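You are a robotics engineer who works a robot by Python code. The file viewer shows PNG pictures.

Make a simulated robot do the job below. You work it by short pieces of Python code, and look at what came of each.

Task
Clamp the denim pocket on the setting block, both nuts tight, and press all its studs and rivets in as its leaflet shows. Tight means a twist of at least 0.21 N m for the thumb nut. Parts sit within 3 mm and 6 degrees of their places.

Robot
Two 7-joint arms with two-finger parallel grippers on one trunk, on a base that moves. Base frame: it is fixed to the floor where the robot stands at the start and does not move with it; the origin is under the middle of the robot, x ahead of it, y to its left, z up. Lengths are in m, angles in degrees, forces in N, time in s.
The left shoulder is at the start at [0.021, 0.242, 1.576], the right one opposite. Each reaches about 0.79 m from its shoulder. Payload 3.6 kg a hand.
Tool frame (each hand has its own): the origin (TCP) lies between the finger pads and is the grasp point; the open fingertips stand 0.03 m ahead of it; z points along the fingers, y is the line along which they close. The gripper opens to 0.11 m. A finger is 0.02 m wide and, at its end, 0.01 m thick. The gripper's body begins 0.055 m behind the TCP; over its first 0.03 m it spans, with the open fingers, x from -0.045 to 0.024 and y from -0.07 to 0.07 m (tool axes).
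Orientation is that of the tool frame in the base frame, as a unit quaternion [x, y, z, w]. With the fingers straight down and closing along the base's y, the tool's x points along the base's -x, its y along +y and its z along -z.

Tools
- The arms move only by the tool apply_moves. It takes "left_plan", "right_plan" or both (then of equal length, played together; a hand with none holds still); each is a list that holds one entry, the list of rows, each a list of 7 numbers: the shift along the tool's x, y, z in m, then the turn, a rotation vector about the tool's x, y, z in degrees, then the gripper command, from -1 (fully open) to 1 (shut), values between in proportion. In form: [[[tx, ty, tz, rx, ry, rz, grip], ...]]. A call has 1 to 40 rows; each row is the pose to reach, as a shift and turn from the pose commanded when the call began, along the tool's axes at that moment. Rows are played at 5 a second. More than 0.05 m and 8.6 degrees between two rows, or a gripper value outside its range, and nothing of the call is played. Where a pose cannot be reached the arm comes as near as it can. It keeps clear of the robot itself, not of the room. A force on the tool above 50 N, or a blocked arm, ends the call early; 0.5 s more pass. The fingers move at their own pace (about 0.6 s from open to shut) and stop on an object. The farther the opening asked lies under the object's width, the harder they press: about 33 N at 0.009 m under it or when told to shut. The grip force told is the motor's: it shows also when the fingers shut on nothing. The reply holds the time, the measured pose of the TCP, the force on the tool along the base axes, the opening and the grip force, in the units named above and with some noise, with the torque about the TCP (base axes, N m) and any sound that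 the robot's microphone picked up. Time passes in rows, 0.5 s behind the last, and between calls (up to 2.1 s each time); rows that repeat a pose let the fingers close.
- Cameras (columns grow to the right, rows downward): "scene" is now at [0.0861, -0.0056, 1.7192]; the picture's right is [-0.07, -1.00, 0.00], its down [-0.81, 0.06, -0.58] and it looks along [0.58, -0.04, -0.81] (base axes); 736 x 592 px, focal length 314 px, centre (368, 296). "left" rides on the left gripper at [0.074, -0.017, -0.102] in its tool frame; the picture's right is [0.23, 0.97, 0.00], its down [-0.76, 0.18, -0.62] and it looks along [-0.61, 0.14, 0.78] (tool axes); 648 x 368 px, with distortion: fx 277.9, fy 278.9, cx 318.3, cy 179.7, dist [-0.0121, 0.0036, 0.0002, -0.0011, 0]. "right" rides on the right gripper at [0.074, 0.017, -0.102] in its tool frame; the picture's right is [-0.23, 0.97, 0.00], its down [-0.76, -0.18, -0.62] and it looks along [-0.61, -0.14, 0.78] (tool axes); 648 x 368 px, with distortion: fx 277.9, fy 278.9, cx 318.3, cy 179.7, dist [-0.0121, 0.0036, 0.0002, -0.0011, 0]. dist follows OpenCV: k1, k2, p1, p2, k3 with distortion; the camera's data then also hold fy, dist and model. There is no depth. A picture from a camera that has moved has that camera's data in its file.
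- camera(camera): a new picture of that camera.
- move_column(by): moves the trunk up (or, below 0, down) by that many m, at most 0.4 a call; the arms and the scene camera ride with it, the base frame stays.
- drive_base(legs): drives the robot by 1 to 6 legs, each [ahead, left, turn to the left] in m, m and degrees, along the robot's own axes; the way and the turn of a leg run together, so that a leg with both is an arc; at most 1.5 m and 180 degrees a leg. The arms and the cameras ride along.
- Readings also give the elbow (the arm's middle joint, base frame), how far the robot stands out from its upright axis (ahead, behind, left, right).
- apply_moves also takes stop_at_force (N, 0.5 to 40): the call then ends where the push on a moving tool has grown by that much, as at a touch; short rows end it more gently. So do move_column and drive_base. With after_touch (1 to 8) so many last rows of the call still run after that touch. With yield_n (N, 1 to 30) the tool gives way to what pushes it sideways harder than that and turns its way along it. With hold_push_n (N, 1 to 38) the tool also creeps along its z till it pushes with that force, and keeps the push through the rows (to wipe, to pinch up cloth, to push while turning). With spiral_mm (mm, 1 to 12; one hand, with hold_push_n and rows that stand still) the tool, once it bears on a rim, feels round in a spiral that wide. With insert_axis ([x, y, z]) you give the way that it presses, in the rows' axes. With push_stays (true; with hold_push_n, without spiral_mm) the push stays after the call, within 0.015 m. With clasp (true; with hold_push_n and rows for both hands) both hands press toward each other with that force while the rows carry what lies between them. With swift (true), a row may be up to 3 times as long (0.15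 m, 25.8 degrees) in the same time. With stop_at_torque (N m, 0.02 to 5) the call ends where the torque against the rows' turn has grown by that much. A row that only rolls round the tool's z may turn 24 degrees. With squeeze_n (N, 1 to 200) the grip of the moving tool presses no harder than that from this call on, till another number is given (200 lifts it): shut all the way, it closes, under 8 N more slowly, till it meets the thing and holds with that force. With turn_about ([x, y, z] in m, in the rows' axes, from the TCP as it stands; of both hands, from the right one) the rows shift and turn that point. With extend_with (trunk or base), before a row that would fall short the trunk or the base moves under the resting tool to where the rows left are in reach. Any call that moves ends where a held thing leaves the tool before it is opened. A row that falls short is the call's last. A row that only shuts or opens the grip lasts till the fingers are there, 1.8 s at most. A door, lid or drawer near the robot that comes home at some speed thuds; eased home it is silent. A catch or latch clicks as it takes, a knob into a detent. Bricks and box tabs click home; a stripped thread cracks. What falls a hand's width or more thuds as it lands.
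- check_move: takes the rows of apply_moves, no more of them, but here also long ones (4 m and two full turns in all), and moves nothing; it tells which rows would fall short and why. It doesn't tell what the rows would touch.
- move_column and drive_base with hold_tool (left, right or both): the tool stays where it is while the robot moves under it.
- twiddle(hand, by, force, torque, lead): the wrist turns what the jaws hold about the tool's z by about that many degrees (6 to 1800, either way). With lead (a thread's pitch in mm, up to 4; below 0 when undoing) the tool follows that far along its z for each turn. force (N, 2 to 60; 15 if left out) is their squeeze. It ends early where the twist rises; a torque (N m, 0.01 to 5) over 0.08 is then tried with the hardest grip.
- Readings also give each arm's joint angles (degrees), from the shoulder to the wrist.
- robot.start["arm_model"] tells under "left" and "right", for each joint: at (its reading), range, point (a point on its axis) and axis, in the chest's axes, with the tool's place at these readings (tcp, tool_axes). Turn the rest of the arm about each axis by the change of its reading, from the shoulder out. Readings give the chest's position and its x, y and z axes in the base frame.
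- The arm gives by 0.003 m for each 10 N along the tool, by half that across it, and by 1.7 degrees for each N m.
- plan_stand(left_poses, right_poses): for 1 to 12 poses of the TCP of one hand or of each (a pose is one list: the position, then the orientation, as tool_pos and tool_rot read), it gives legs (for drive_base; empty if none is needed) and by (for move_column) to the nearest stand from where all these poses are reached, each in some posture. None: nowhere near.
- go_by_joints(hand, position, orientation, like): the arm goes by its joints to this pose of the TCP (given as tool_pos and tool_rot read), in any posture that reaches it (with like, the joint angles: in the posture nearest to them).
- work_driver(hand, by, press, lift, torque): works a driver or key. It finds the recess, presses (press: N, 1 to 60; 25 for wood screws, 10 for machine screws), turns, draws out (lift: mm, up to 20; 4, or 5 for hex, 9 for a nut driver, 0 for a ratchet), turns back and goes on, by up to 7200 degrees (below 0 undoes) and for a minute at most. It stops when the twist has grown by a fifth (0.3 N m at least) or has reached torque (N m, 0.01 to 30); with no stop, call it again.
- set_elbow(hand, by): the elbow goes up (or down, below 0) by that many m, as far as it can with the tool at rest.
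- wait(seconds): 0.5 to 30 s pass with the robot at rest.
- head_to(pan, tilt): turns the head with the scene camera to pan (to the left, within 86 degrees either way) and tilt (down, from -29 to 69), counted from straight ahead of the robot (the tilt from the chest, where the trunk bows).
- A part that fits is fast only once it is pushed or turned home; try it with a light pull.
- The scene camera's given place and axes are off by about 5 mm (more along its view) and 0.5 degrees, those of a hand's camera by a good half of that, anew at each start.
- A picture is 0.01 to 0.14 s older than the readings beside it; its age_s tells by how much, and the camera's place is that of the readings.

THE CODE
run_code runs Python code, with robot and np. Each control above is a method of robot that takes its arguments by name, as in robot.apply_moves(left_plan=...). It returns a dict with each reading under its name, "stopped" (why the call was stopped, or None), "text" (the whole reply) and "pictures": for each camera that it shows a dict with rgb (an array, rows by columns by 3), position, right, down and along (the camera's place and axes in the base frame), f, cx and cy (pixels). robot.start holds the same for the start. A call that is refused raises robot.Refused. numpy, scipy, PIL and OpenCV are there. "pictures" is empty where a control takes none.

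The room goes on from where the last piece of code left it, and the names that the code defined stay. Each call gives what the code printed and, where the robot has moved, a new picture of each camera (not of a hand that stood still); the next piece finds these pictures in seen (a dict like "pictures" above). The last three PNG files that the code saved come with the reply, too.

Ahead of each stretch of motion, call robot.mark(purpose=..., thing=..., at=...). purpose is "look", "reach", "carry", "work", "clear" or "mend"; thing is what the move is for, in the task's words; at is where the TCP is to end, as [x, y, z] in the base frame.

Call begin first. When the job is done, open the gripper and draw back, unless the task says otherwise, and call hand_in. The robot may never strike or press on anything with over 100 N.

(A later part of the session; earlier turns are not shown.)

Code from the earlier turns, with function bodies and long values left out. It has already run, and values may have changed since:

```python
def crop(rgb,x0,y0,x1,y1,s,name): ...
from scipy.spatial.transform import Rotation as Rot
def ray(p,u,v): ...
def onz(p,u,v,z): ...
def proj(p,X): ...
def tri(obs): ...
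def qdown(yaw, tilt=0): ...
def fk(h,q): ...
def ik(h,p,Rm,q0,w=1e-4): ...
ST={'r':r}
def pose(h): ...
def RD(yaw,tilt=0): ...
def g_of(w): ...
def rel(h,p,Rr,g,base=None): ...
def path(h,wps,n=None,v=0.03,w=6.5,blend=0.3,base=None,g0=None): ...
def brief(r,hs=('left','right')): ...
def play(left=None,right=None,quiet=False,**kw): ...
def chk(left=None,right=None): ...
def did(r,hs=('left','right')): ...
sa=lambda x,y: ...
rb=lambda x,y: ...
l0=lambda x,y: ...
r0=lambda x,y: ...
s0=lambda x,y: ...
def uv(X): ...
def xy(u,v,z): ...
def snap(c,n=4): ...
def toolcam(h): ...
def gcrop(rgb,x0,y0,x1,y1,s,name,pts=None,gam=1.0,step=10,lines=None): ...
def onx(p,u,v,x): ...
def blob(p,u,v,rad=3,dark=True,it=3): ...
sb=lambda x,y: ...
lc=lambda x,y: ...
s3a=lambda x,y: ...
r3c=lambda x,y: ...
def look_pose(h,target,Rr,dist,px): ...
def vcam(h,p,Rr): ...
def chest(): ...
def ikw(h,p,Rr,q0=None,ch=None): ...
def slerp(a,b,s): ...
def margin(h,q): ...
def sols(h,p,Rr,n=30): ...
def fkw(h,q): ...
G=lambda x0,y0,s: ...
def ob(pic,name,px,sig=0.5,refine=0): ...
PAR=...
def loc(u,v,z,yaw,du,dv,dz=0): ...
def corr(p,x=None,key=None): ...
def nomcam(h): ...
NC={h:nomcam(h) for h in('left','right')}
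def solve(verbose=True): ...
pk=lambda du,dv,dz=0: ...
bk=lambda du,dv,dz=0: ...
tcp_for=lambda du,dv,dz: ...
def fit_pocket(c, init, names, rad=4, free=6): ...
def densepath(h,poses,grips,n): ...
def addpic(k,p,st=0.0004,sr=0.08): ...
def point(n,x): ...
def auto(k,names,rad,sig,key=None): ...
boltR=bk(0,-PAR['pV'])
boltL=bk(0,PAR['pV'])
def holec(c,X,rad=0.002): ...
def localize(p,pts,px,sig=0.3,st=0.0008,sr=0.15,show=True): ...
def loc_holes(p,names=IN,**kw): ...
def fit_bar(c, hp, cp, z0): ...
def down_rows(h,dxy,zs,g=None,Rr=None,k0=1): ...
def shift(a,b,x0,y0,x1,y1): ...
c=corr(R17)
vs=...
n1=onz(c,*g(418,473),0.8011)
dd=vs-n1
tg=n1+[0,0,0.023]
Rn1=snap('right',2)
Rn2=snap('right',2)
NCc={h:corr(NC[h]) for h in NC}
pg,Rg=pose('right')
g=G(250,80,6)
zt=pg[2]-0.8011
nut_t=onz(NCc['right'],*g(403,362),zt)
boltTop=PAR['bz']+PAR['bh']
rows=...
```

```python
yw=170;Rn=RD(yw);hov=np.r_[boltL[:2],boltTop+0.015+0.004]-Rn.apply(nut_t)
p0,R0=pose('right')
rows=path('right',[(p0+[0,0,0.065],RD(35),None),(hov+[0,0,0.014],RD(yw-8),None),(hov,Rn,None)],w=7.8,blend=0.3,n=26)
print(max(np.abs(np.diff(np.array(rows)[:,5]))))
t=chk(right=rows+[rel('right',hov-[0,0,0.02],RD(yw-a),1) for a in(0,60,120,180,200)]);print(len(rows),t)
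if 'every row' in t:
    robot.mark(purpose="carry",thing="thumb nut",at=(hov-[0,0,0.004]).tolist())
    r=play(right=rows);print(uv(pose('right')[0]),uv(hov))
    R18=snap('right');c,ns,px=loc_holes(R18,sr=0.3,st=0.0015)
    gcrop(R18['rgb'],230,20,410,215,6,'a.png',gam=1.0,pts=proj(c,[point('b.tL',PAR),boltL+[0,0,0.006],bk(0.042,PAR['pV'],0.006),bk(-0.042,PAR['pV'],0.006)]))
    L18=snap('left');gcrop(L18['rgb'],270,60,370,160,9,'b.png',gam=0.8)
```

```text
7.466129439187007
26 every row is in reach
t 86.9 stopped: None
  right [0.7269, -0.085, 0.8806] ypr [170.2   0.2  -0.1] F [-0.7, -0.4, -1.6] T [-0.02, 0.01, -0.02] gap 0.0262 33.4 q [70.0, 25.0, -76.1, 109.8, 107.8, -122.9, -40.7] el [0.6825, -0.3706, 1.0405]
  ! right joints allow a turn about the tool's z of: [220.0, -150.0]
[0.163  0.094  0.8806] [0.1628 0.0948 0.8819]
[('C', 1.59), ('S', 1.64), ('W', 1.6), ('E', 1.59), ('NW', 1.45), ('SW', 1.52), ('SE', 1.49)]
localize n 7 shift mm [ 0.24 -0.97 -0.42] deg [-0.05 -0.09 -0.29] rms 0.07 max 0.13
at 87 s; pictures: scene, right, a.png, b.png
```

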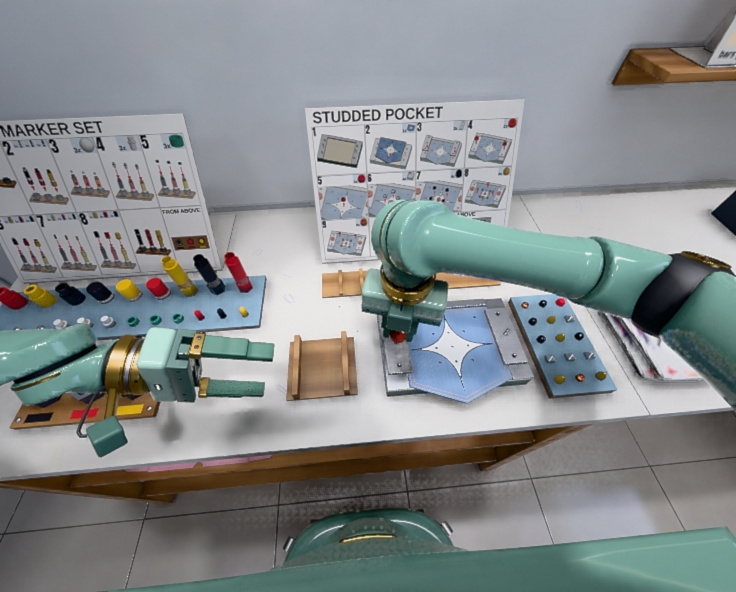

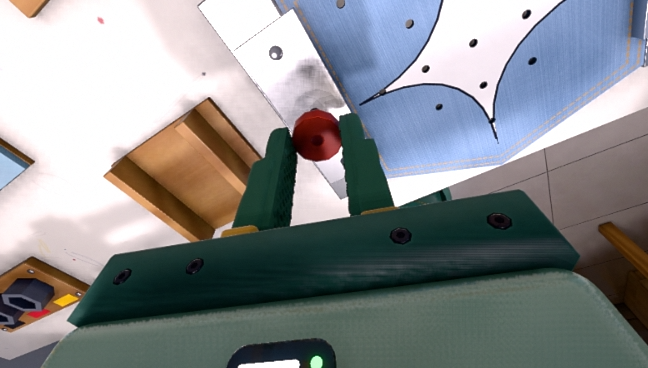

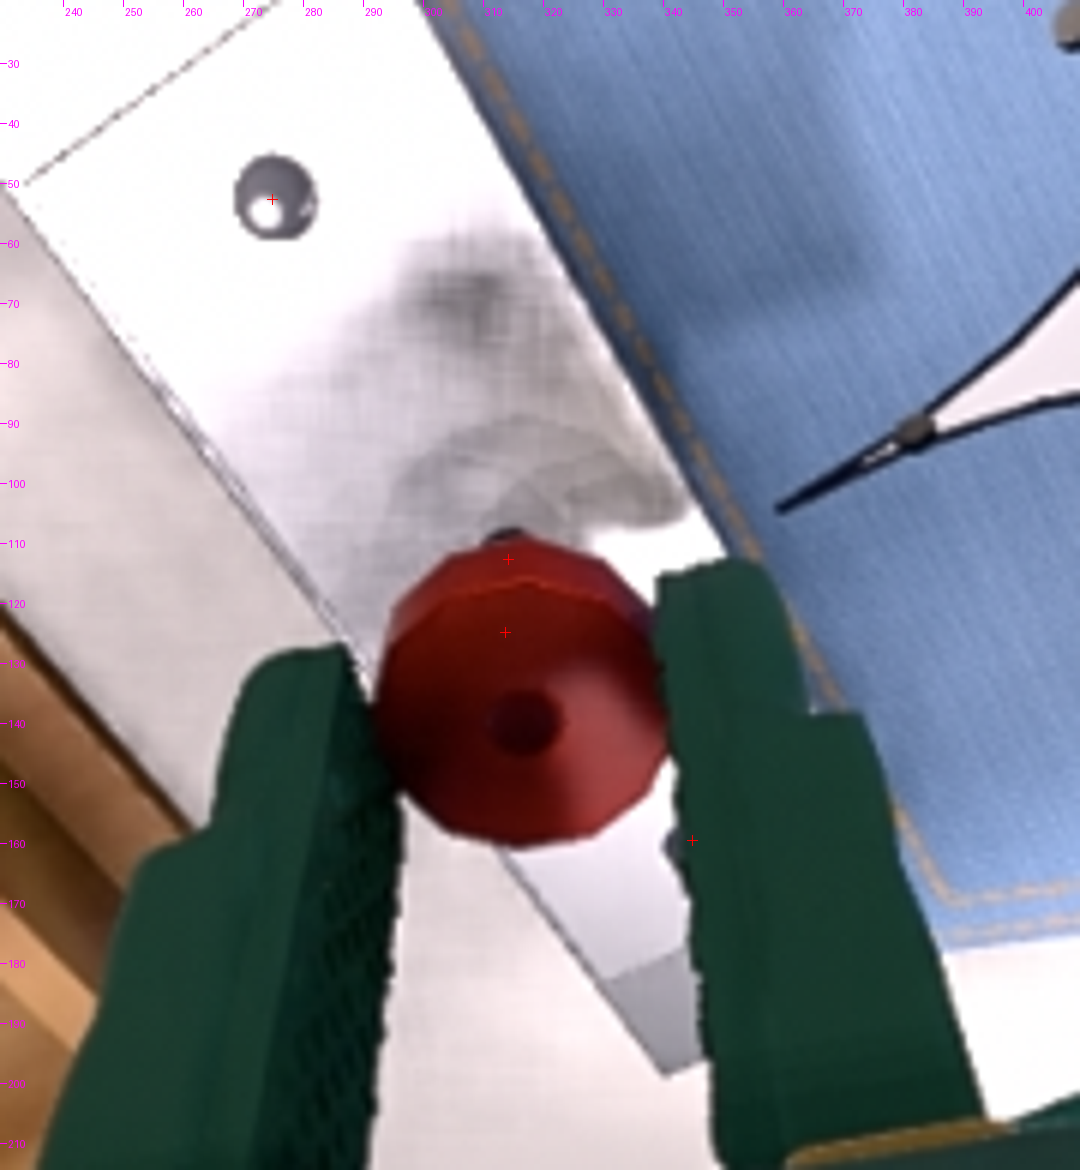

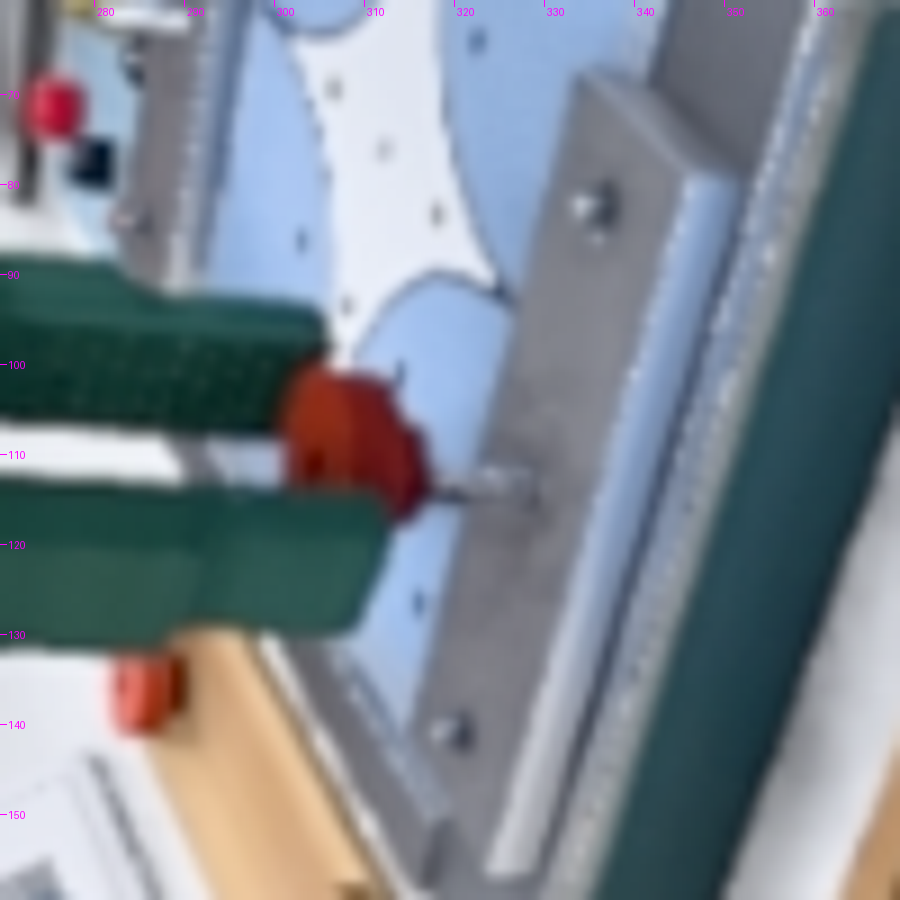

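```python
def true_tool(c,h='right'):
    n=NCc[h];A=np.array([c['right'],c['down'],c['along']]).T;B=np.array([n['right'],n['down'],n['along']]).T
    Rr=Rot.from_matrix(A@B.T);return c['position']-Rr.apply(n['position']),Rr
pt,Rt=true_tool(c);g=G(230,20,6)
nut_t=onz(NCc['right'],*g(526,722),zt);X=pt+Rt.apply(nut_t+[0,0,0.015])
print('tool true',uv(pt),'nut_t',nut_t,'nut bottom',uv(X),'bolt',uv(boltL),boltTop)
d=boltL-X;print(d)
z0=pose('right')[0][2]
r=play(right=down_rows('right',d,[0.0,0.0008,0.002,0.003,0.004,0.005,0.006,0.007,0.008,0.009,0.010]),stop_at_force=3)
print(uv(pose('right')[0]),'down',z0-pose('right')[0][2])
R19=snap('right');c,ns,px=loc_holes(R19,sr=0.3,st=0.0015);pt,Rt=true_tool(c);print('nut bottom',uv(pt+Rt.apply(nut_t+[0,0,0.015])))
L19=snap('left');gcrop(L19['rgb'],280,85,350,140,12,'b.png',gam=0.8)
```

```text
tool true [0.162  0.0931 0.8809] nut_t [0.0006 0.0001 0.0256] nut bottom [0.1627 0.0928 0.8403] bolt [0.1635 0.0948 0.8145] 0.8372510368726533
[ 0.0005  0.002  -0.0258]
t 88.7 stopped: stopped in row 7 (right hand): the force on the tool changed by as much as was asked; the commanded pose now lies on the row's line, as far along as the tool got
  right [0.7258, -0.084, 0.8774] ypr [170.1   0.2  -0.1] F [0.2, 0.7, 0.8] T [0.0, -0.01, -0.01] gap 0.0262 33.4 q [69.7, 24.5, -76.2, 109.1, 107.2, -122.6, -41.0] el [0.6822, -0.3709, 1.0335]
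  ! right joints allow a turn about the tool's z of: [220.0, -140.0]
  ! stopped in row 7 (right hand): the force on the tool changed by as much as was asked; the commanded pose now lies on the row's line, as far along as the tool got
[0.162  0.0952 0.8774] down 0.0032000000000000917
[('C', 1.57), ('S', 1.65), ('W', 1.63), ('E', 1.59), ('NW', 1.5), ('SW', 1.55), ('SE', 1.52)]
localize n 7 shift mm [ 0.13  0.59 -0.69] deg [ 0.09 -0.   -0.05] rms 0.05 max 0.12
nut bottom [0.1639 0.095  0.8374]
at 89 s; pictures: scene, b.png
```

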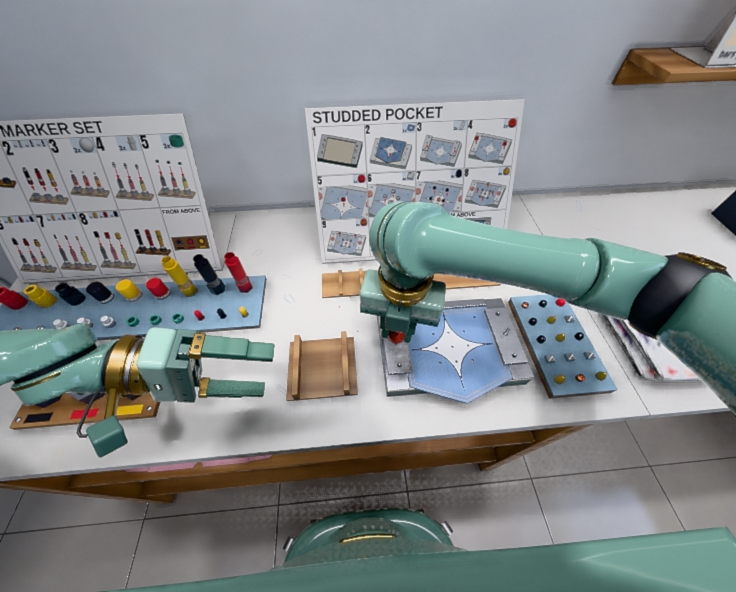

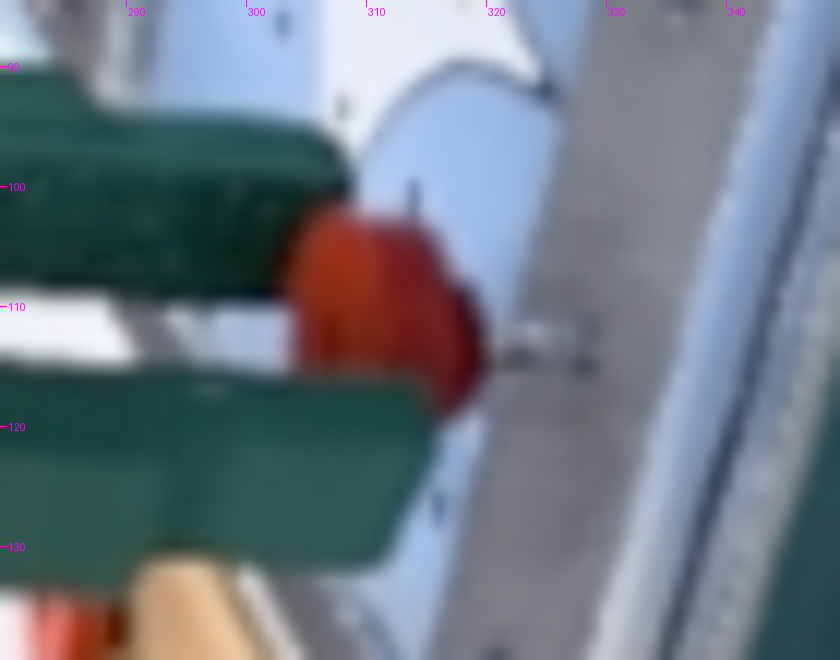

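```python
robot.mark(purpose="work",thing="thumb nut",at=(pose('right')[0]-[0,0,0.016]).tolist())
z0=pose('right')[0][2]
angs=[0,0,8,20,35,50,65,80,95,110,125,140,155,170,185,195,200]
rows=[[0,0,0,0,0,a,1] for a in angs]
r=play(right=rows,hold_push_n=4,stop_at_torque=0.2)
print(uv(pose('right')[0]),'down',z0-pose('right')[0][2])
R20=snap('right');c,ns,px=loc_holes(R20,sr=0.3,st=0.0015);pt,Rt=true_tool(c);print('nut bottom',uv(pt+Rt.apply(nut_t+[0,0,0.015])))
gcrop(R20['rgb'],250,80,390,200,6,'a.png',pts=proj(NCc['right'],nut_t))
L20=snap('left');gcrop(L20['rgb'],280,85,350,140,12,'b.png',gam=0.8)
```

```text
t 92.5 stopped: None
  right [0.7262, -0.0851, 0.8652] ypr [-29.8  -0.1   0. ] F [0.5, -3.0, 3.8] T [-0.07, -0.01, 0.02] gap 0.0262 32.8 q [86.6, 25.2, -97.8, 108.2, 104.7, -97.8, 151.9] el [0.7092, -0.3685, 1.1102]
  ! right joints allow a turn about the tool's z of: [20.0, -330.0]
[0.1623 0.094  0.8652] down 0.012199999999999989
[('C', 1.72), ('S', 1.65), ('W', 1.66), ('E', 1.71), ('SW', 1.55), ('SE', 1.65), ('RL', 1.6)]
localize n 7 shift mm [0.18 0.46 0.54] deg [-0.09  0.1   0.88] rms 0.08 max 0.17
nut bottom [0.164  0.0948 0.8251]
at 92 s; pictures: scene, right, a.png, b.png
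```

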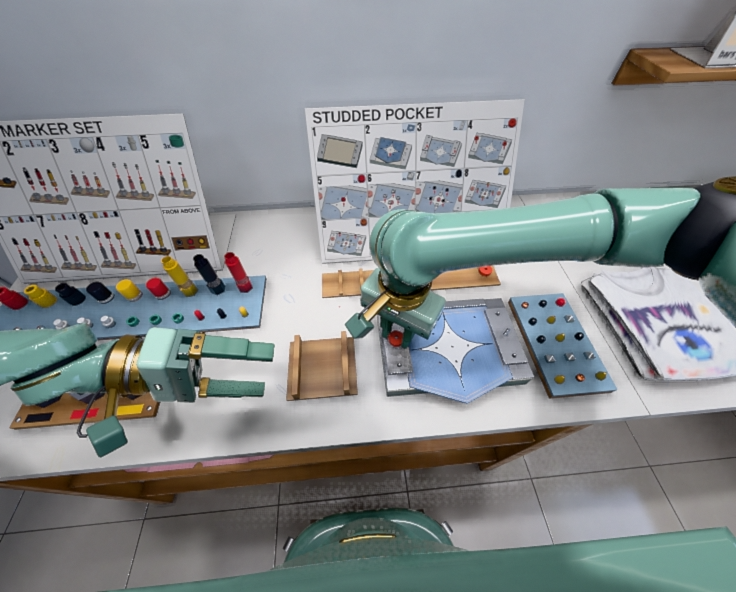

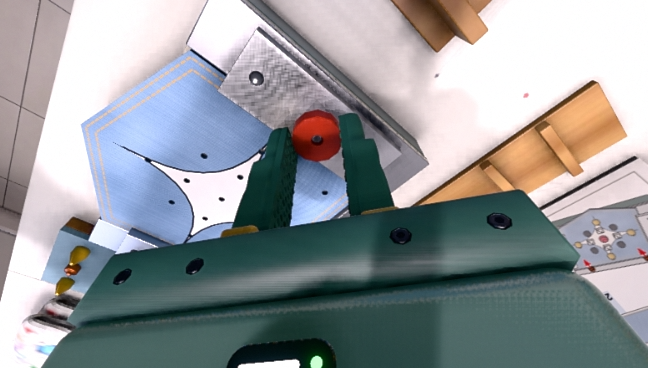

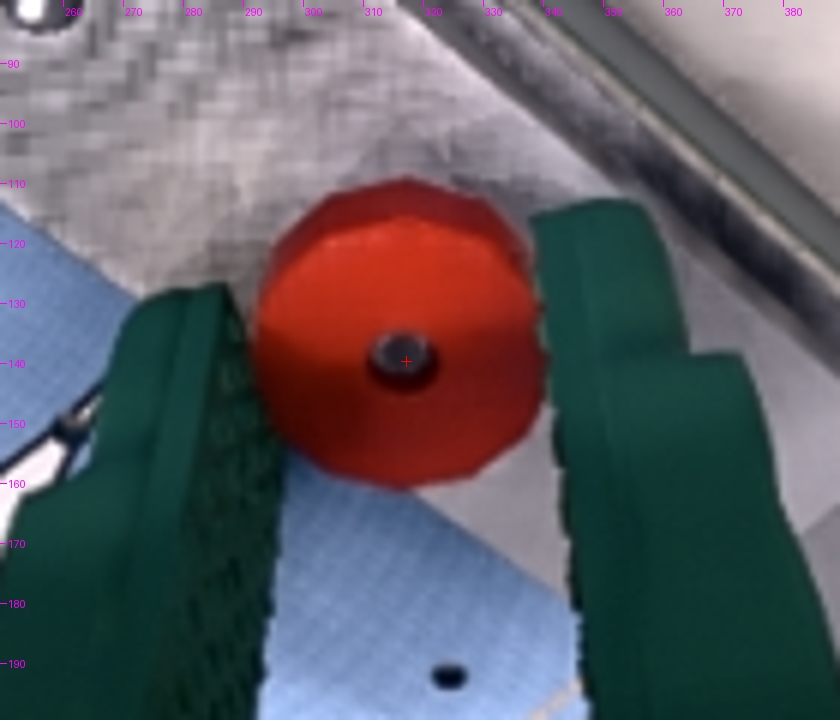

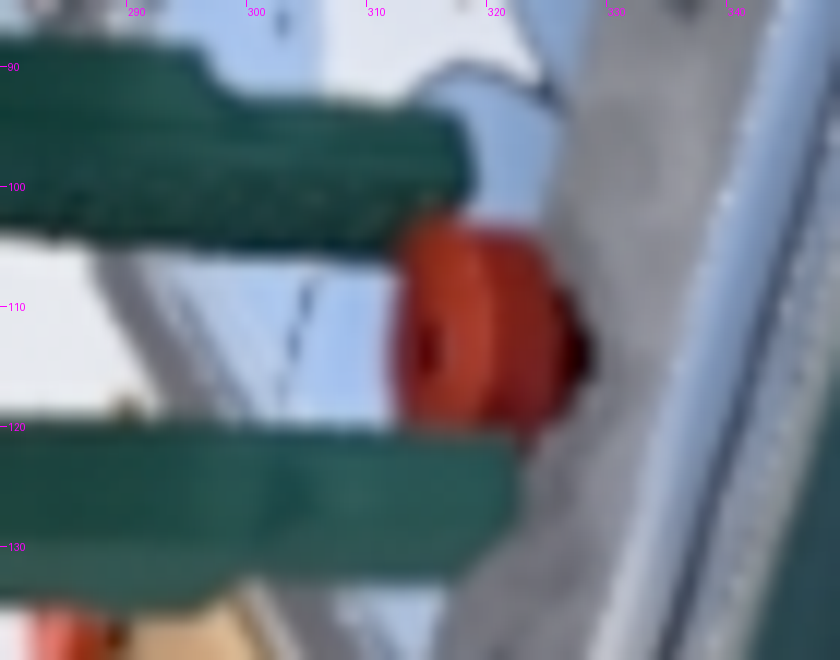

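```python
go=g_of(0.035)
rows=[[0,0,0,0,0,0,go]]+[[0,0,0.003*k/7,0,0,-a,go] for k,a in enumerate((8,26,48,70,92,110,120),1)]
r=play(right=rows)
z0=pose('right')[0][2]
r=did(robot.twiddle(hand='right',by=1800,force=15,torque=0.3,lead=1.0),['right'])
print('down',z0-pose('right')[0][2])
R21=snap('right');gcrop(R21['rgb'],250,80,390,200,6,'a.png')
L21=snap('left');gcrop(L21['rgb'],280,85,350,140,12,'b.png',gam=0.8)
```

```text
t 95.1 stopped: None
  right [0.7261, -0.0843, 0.8597] ypr [90.4 -0.2 -0.2] F [0.0, -0.3, 0.3] T [-0.01, -0.01, -0.03] gap 0.0352 0.1 q [77.7, 25.8, -88.6, 108.0, 103.3, -106.9, 33.2] el [0.6951, -0.3731, 1.0697]
  ! right joints allow a turn about the tool's z of: [140.0, -210.0]
t 162.3 stopped: None
  right [0.7269, -0.084, 0.857] ypr [-30.6  -0.   -0.5] F [-0.6, 0.3, -0.2] T [0.02, 0.01, -0.02] gap 0.0417 0.0 q [100.8, 20.6, -116.1, 107.1, 105.9, -77.5, 147.2] el [0.7192, -0.3443, 1.1711]
  ! fingers rolled: 1200.0
  ! strokes: 8
  base [0.3046, -0.0675, 7.6] chest [0.3598, -0.0622, 1.1787] [0.9796, 0.1269, -0.1561] out [0.473, 0.319, 0.591, 0.394] head [-4.2, 54.2] trunk [-0.291, 0.472]
down 0.0027000000000000357
at 162 s; pictures: scene, right, a.png, b.png
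```

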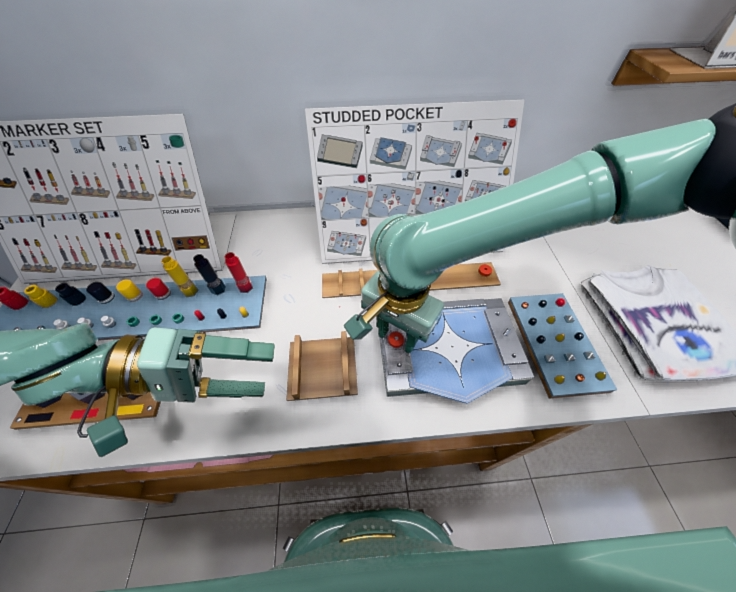

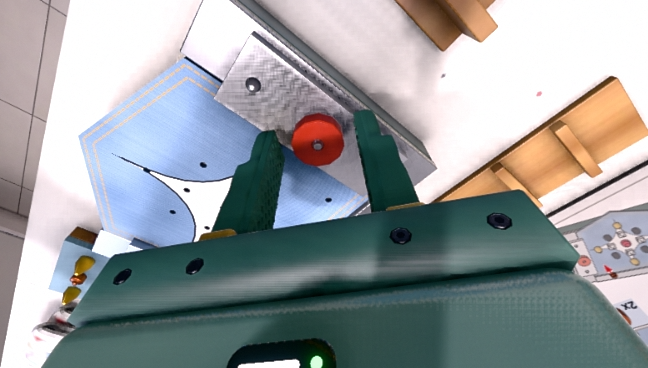

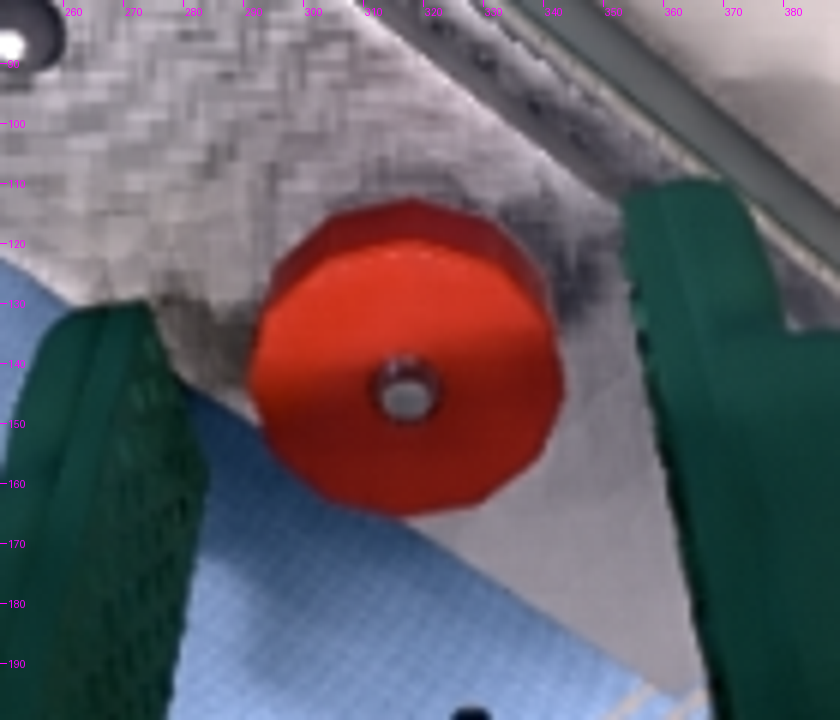

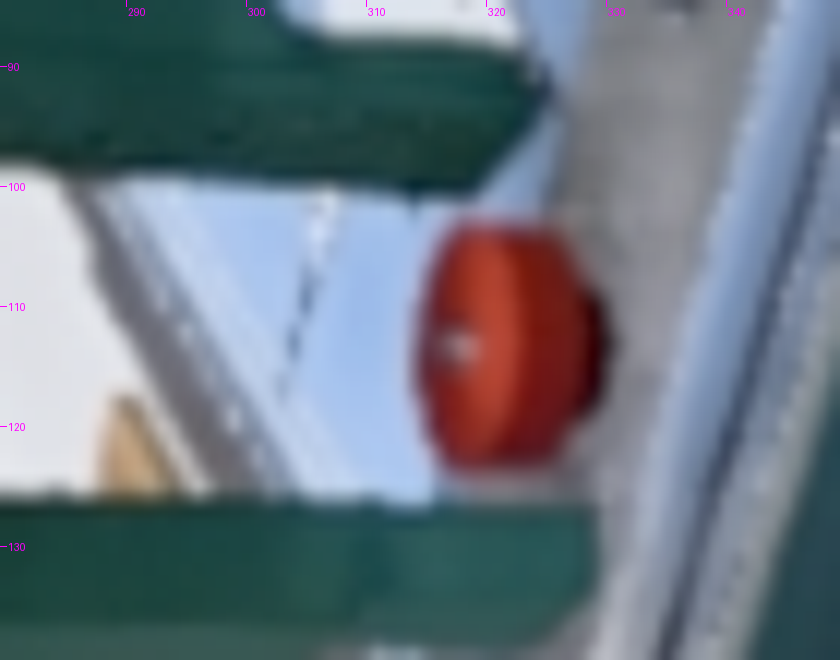

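```python
print(r['stopped'],[k for k in r if not k.startswith(('left','right'))])
c,ns,px=loc_holes(R21,sr=0.3,st=0.0015)
def onaxis(c,px,X):
    o,d=ray(c,*px);t=((X[:2]-o[:2])@d[:2])/(d[:2]@d[:2]);P_=o+t*d;return P_,np.linalg.norm(P_[:2]-X[:2])
print(onaxis(c,G(250,80,6)(406,388),boltL))
z0=pose('right')[0][2]
r=did(robot.twiddle(hand='right',by=900,force=15,torque=0.3,lead=1.0),['right'])
print('down',z0-pose('right')[0][2])
R22=snap('right');gcrop(R22['rgb'],250,80,390,200,6,'a.png')
L22=snap('left');gcrop(L22['rgb'],280,85,350,140,12,'b.png',gam=0.8)
```

```text
None ['stopped', 'text', 'clock', 'trunk travel left (down, up)', 'robot x, y, heading', 'stands out', 'chest position', 'chest axes', 'head pan, tilt', 'fingers rolled', 'strokes', 'pictures']
[('S', 1.59), ('E', 1.62), ('SW', 1.55), ('SE', 1.54), ('RL', 1.61)]
localize n 5 shift mm [ 0.07 -0.16  0.31] deg [-0.04  0.02 -0.02] rms 0.03 max 0.05
(array([ 0.7273, -0.0842,  0.8373]), np.float64(5.1183170785586385e-05))
t 186.0 stopped: it turns too hard, or the strokes slip, at about 0.28 N m
  right [0.7274, -0.0834, 0.8575] ypr [24.2  0.3 -0.4] F [-0.2, 0.1, 1.0] T [0.03, 0.02, 0.02] gap 0.0414 0.0 q [97.4, 21.8, -112.1, 107.0, 105.3, -82.0, 93.6] el [0.7175, -0.348, 1.1563]
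  ! fingers rolled: 116.0
  ! strokes: 3
  ! stopped: it turns too hard, or the strokes slip, at about 0.28 N m
  base [0.3046, -0.0675, 7.6] chest [0.3598, -0.0622, 1.1787] [0.9796, 0.1269, -0.1561] out [0.474, 0.319, 0.591, 0.398] head [-4.2, 54.2] trunk [-0.291, 0.472]
down -0.000500000000000056
at 186 s; pictures: scene, right, a.png, b.png
```

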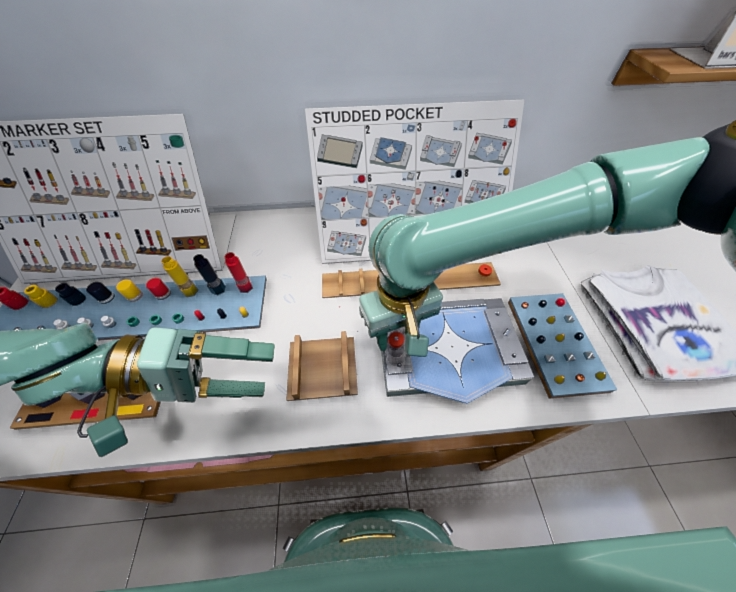

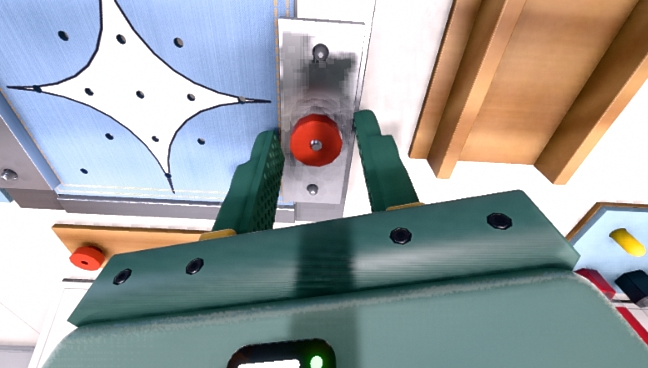

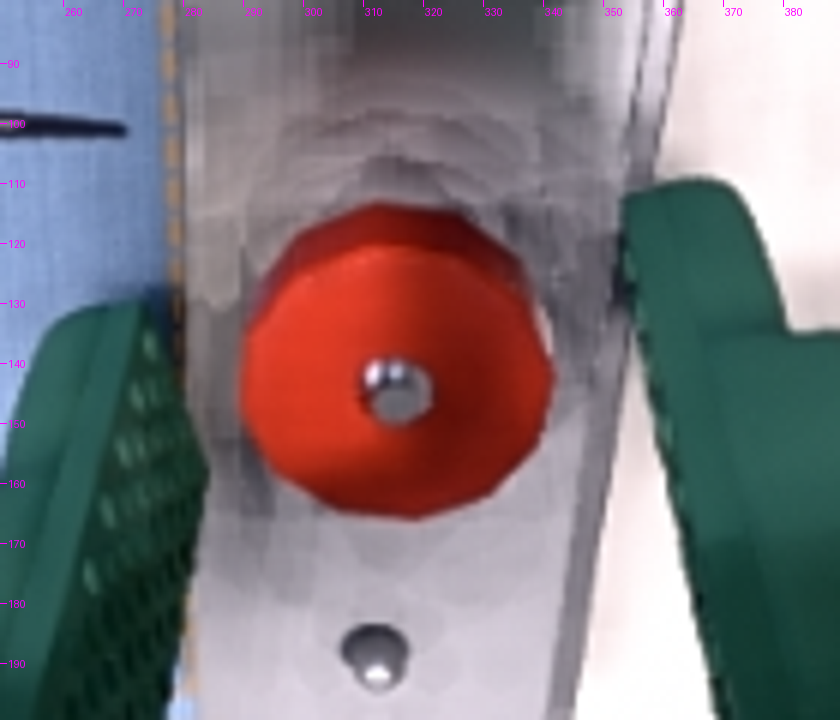

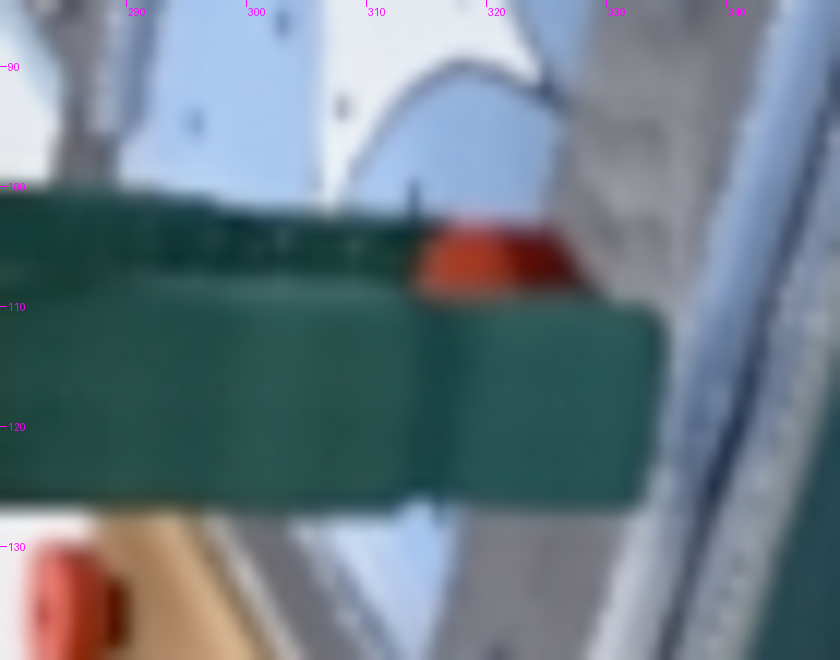

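```python
def torq(r,h='right'):return r[h+'_ft_torque'][2]
rows=[[0,0,0,0,0,0,g_of(0.03)],[0,0,0,0,0,0,1],[0,0,0,0,0,0,1]]+[[0,0,0,0,0,a,1] for a in (1,2,3,4,5,6,7,8,9,10)]
r=play(right=rows,stop_at_torque=0.29,squeeze_n=200)
r=robot.wait(seconds=0.5);ST['r']=r;brief(r,['right'])
R23=snap('right');gcrop(R23['rgb'],250,80,390,200,6,'a.png')
```

```text
t 188.2 stopped: stopped in row 6 (right hand): the torque grew by the amount asked; the commanded pose is now the measured one
  right [0.7285, -0.084, 0.8592] ypr [23.   0.3 -0.5] F [2.5, 0.9, 0.8] T [-0.02, -0.08, -0.02] gap 0.0269 33.1 q [97.7, 21.7, -112.3, 107.0, 105.4, -82.0, 94.8] el [0.7194, -0.3484, 1.158]
  ! right joints allow a turn about the tool's z of: [80.0, -270.0]
  ! stopped in row 6 (right hand): the torque grew by the amount asked; the commanded pose is now the measured one
t 188.7 stopped: None
  right [0.7285, -0.0841, 0.8592] ypr [23.   0.3 -0.4] F [3.3, 1.4, 0.4] T [-0.07, -0.06, 0.03] gap 0.0269 32.9 q [97.6, 21.7, -112.3, 107.0, 105.4, -82.0, 94.8] el [0.7194, -0.3484, 1.158]
at 189 s; pictures: scene, right, a.png
```

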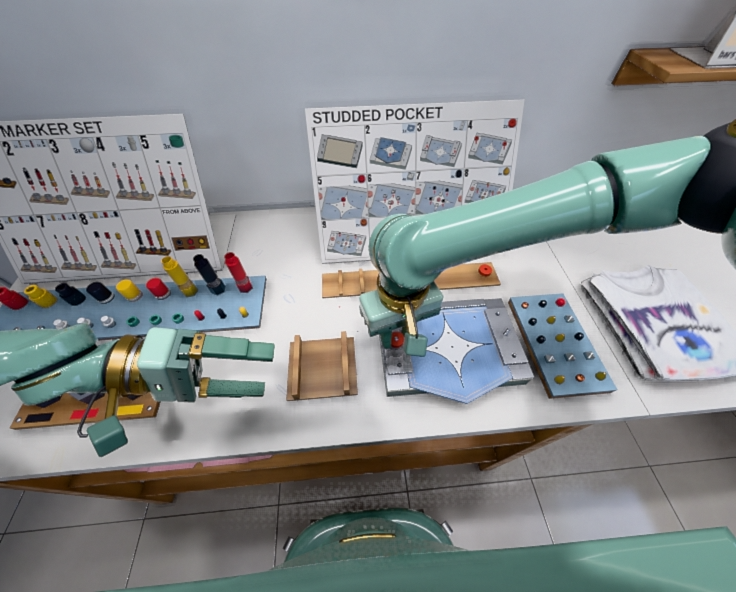

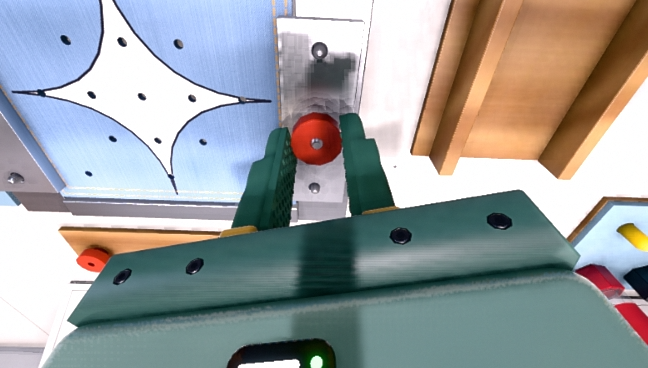

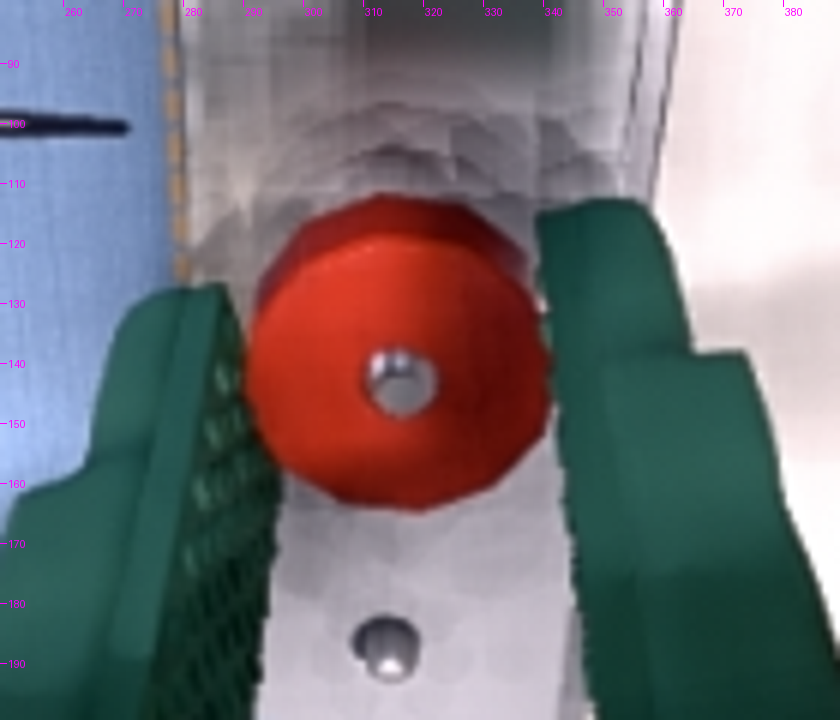

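```python
n2=xy(0.3316,-0.1238,0.8011)
p0,R0=pose('right');go=g_of(0.04)
robot.mark(purpose="reach",thing="second thumb nut",at=(n2+[0,0,0.022]).tolist())
rows=[[0,0,0,0,0,0,go]]+path('right',[(p0+[0,0,0.035],None,None),(n2+[0,0,0.085],RD(15),g_of(0.042)),(n2+[0,0,0.048],None,None)],g0=go,blend=0.4)
t=chk(right=rows);print(len(rows),t)
if 'every row' in t:
    r=play(right=rows);print(uv(pose('right')[0]))
    R24=snap('right');c=corr(R24)
    gcrop(R24['rgb'],260,70,380,170,8,'a.png',gam=1.0,pts=proj(c,[n2]))
    L24=snap('left',6);gcrop(L24['rgb'],280,70,360,150,11,'b.png',gam=0.8)
```

```text
16 every row is in reach
t 192.5 stopped: None
  right [0.922, -0.2774, 0.8468] ypr [15.2 -0.1  0.1] F [0.0, -0.1, 0.1] T [0.0, 0.03, 0.01] gap 0.0421 0.2 q [91.4, 36.4, -104.0, 67.8, 115.5, -83.7, 48.1] el [0.6924, -0.4298, 1.1331]
  ! right joints allow a turn about the tool's z of: [140.0, -220.0]
[ 0.3305 -0.1228  0.8468]
at 192 s; pictures: scene, right, a.png, b.png
```

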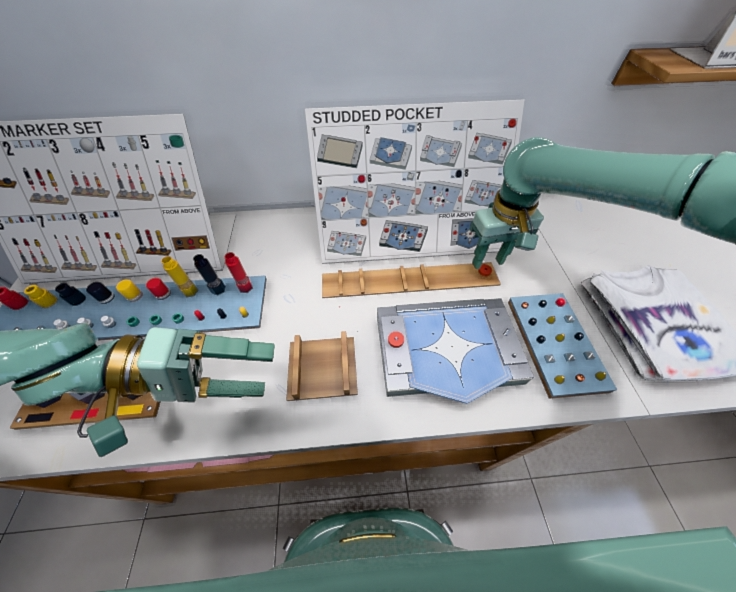

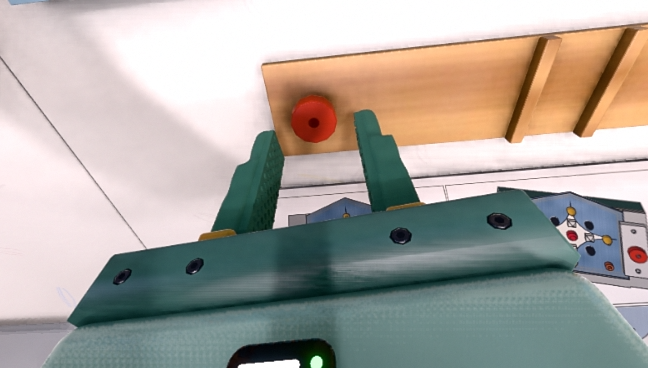

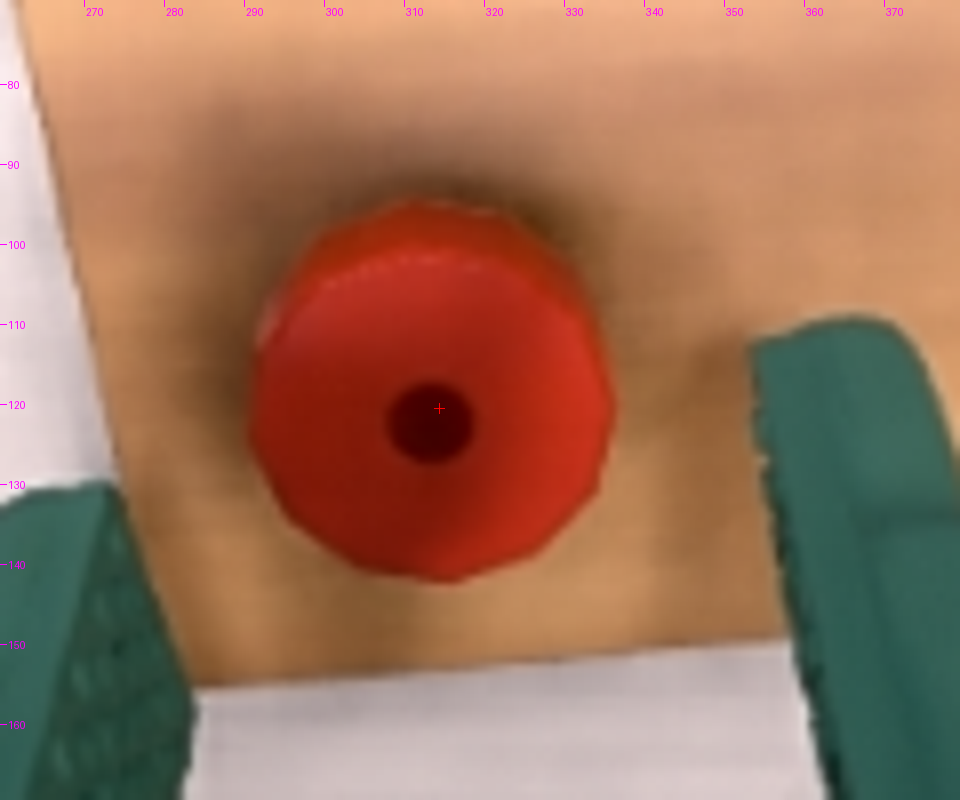

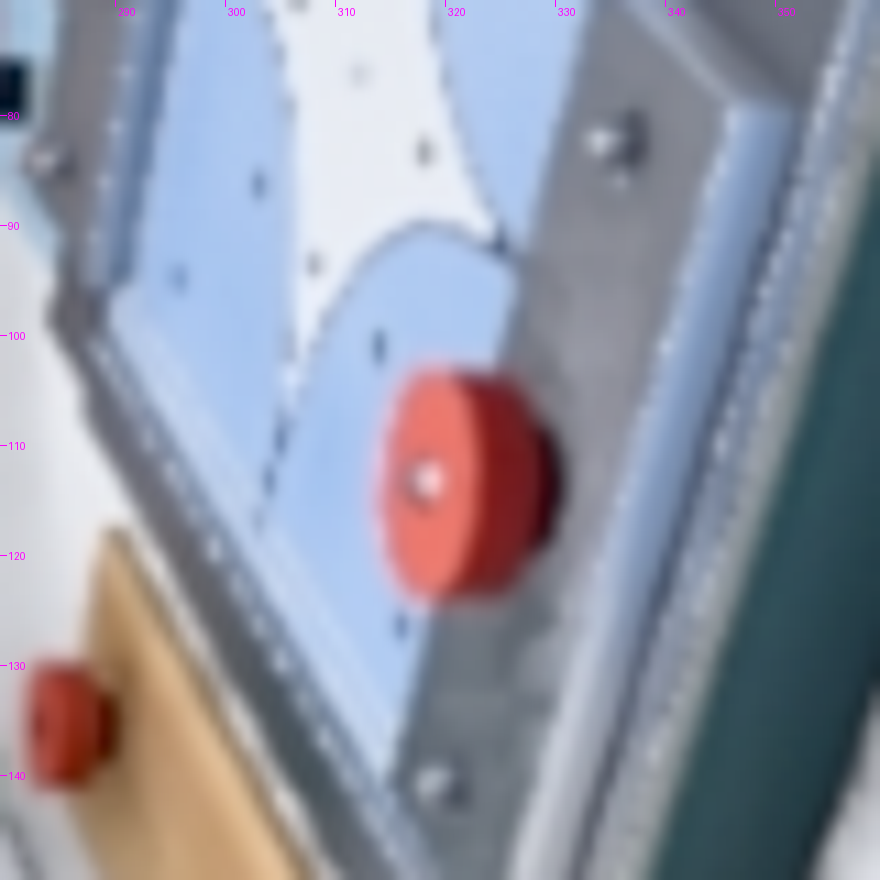

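```python
cl=corr(L24,key='L10');th=np.linspace(0,2*np.pi,40)
for rr in(0.007,0.008,0.009):print(rr,proj(cl,boltL+np.c_[rr*np.cos(th),rr*np.sin(th),0.0066+0*th])[:,0].max().round(1))
g=G(260,70,8);n2=onz(c,*g(431,423),0.8011)
dd=np.array([onz(c,*g(*q),0.8011) for q in((615,408),(597,492),(537,553),(448,583),(357,570),(288,518),(250,440))])-n2
a=np.degrees(np.arctan2(dd[:,1],dd[:,0]));av=np.degrees(np.angle(np.exp(1j*np.radians(a*12)).mean()))/12;print(uv(n2),av)
yn=15+av
tg=n2+[0,0,0.0228]
rows=path('right',[(tg+[0,0,0.01],RD(yn),None),(tg,None,g_of(0.038))],n=5)
r=play(right=rows+[rows[-1][:6]+[g_of(0.03)]]+[rows[-1][:6]+[1]]*2)
print(uv(pose('right')[0]),uv(tg))
assert 0.024<r['right_finger_gap']<0.029
Rn2=snap('right',3);gcrop(Rn2['rgb'],260,90,380,190,8,'a.png')
```

```text
0.007 331.2
0.008 331.5
0.009 331.9
[ 0.3328 -0.1245  0.8011] 7.691218642493214
t 194.8 stopped: None
  right [0.9249, -0.2785, 0.8254] ypr [22.8  0.2  0. ] F [0.5, -0.2, 1.2] T [0.03, 0.0, 0.0] gap 0.0261 33.4 q [88.0, 34.9, -102.4, 63.6, 113.9, -82.2, 37.8] el [0.6954, -0.4186, 1.1159]
  ! right joints allow a turn about the tool's z of: [140.0, -210.0]
[ 0.3333 -0.1243  0.8254] [ 0.3328 -0.1245  0.8239]
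at 195 s; pictures: scene, right, a.png
```

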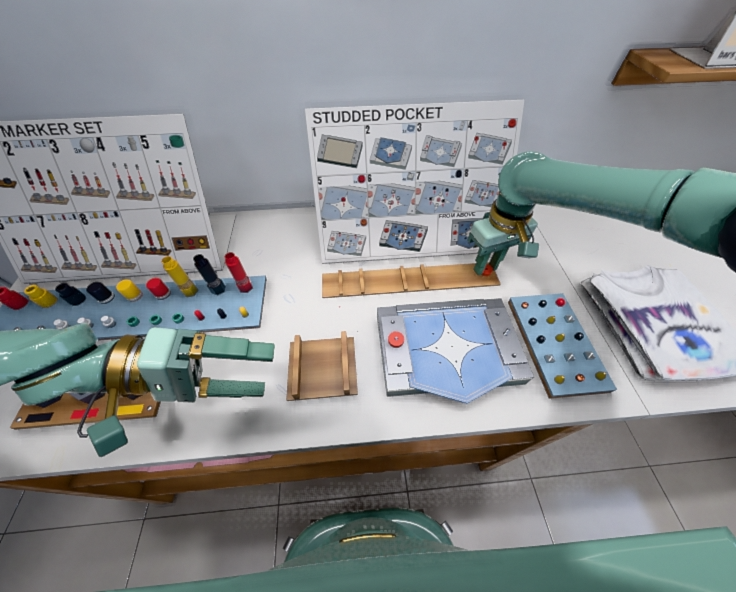

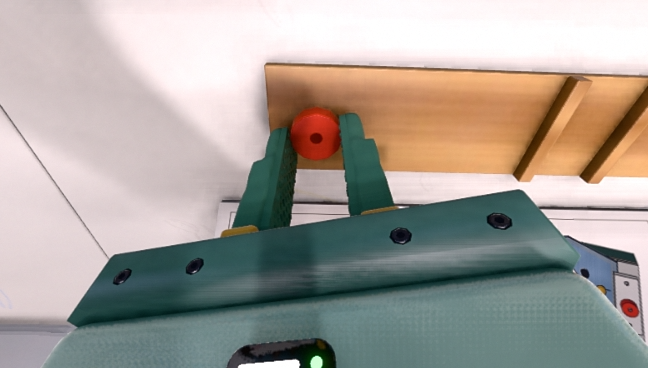

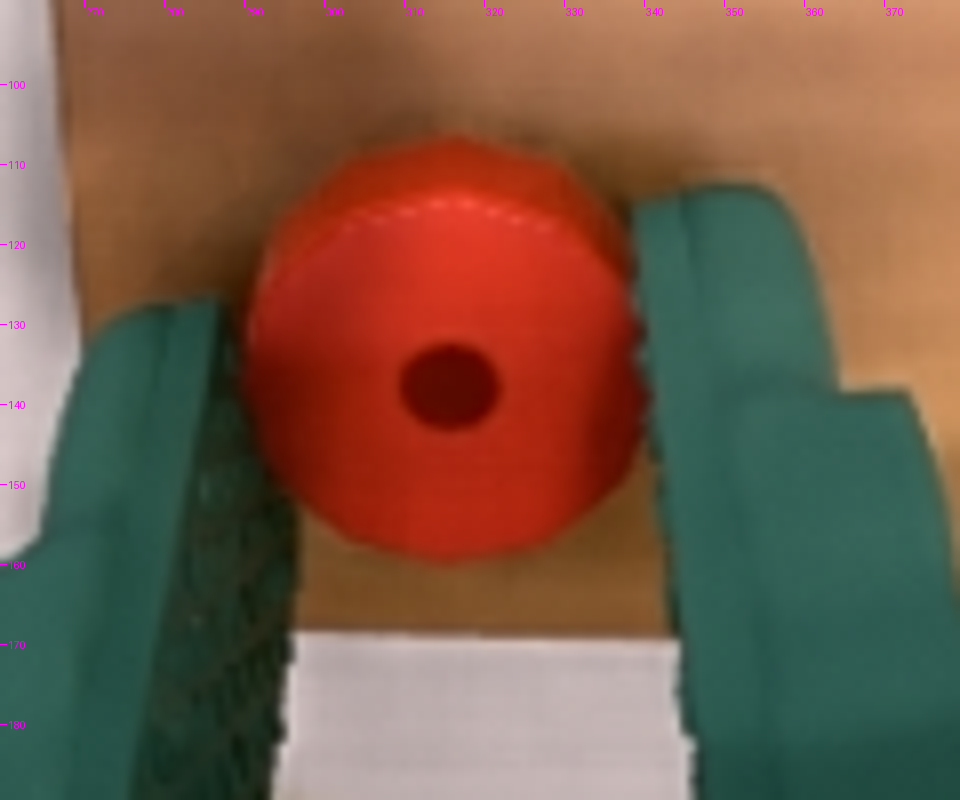

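```python
pg,Rg=pose('right');g=G(260,90,8);zt=pg[2]-0.8011
nut_t=onz(NCc['right'],*g(450,387),zt);print('nut top in tool',nut_t)
yw=175;Rn=RD(yw);hov=np.r_[boltR[:2],boltTop+0.015+0.0055]-Rn.apply(nut_t)
p0,R0=pose('right')
rows=path('right',[(p0+[0,0,0.065],RD(42),None),(hov+[0,0,0.014],RD(yw-8),None),(hov,Rn,None)],w=7.8,blend=0.3,n=25)
print(max(np.abs(np.diff(np.array(rows)[:,5]))))
t=chk(right=rows+[rel('right',hov-[0,0,0.02],RD(yw-a),1) for a in(0,60,120,180,210)]);print(len(rows),t)
if 'every row' in t:
    robot.mark(purpose="carry",thing="second thumb nut",at=(hov-[0,0,0.005]).tolist())
    r=play(right=rows);print(uv(pose('right')[0]),uv(hov))
    R25=snap('right');c,ns,px=loc_holes(R25,sr=0.3,st=0.0015)
    gcrop(R25['rgb'],230,20,410,215,6,'a.png',gam=1.0,pts=proj(c,[point('b.tR',PAR),boltR+[0,0,0.006],bk(0.042,-PAR['pV'],0.006),bk(-0.042,-PAR['pV'],0.006)]))
    pt,Rt=true_tool(c);X=pt+Rt.apply(nut_t+[0,0,0.015]);print(uv(X),uv(boltR),boltR-X)
```

```text
nut top in tool [ 0.0026 -0.0002  0.0243]
7.607822512340789
25 every row is in reach
t 200.1 stopped: None
  right [0.7527, -0.2791, 0.8809] ypr [174.6   0.3  -0. ] F [-0.4, -0.2, 0.5] T [0.01, -0.01, 0.01] gap 0.0261 33.0 q [84.3, 59.8, -92.7, 118.7, 104.8, -96.1, -77.9] el [0.6158, -0.53, 1.1263]
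  ! right joints allow a turn about the tool's z of: [250.0, -90.0]
[ 0.1625 -0.1018  0.8809] [ 0.1621 -0.1012  0.8821]
[('C', 1.35), ('N', 1.33), ('S', 1.4), ('W', 1.3), ('E', 1.38), ('NW', 1.52), ('NE', 1.56), ('SW', 1.71), ('RL', 1.52), ('RR', 1.52)]
localize n 10 shift mm [ 0.72 -0.3   0.02] deg [-0.04 -0.08  0.08] rms 0.06 max 0.14
[ 0.1658 -0.1022  0.8425] [ 0.1647 -0.1016  0.8145] [-0.0012  0.0005 -0.028 ]
at 200 s; pictures: scene, right, a.png
```

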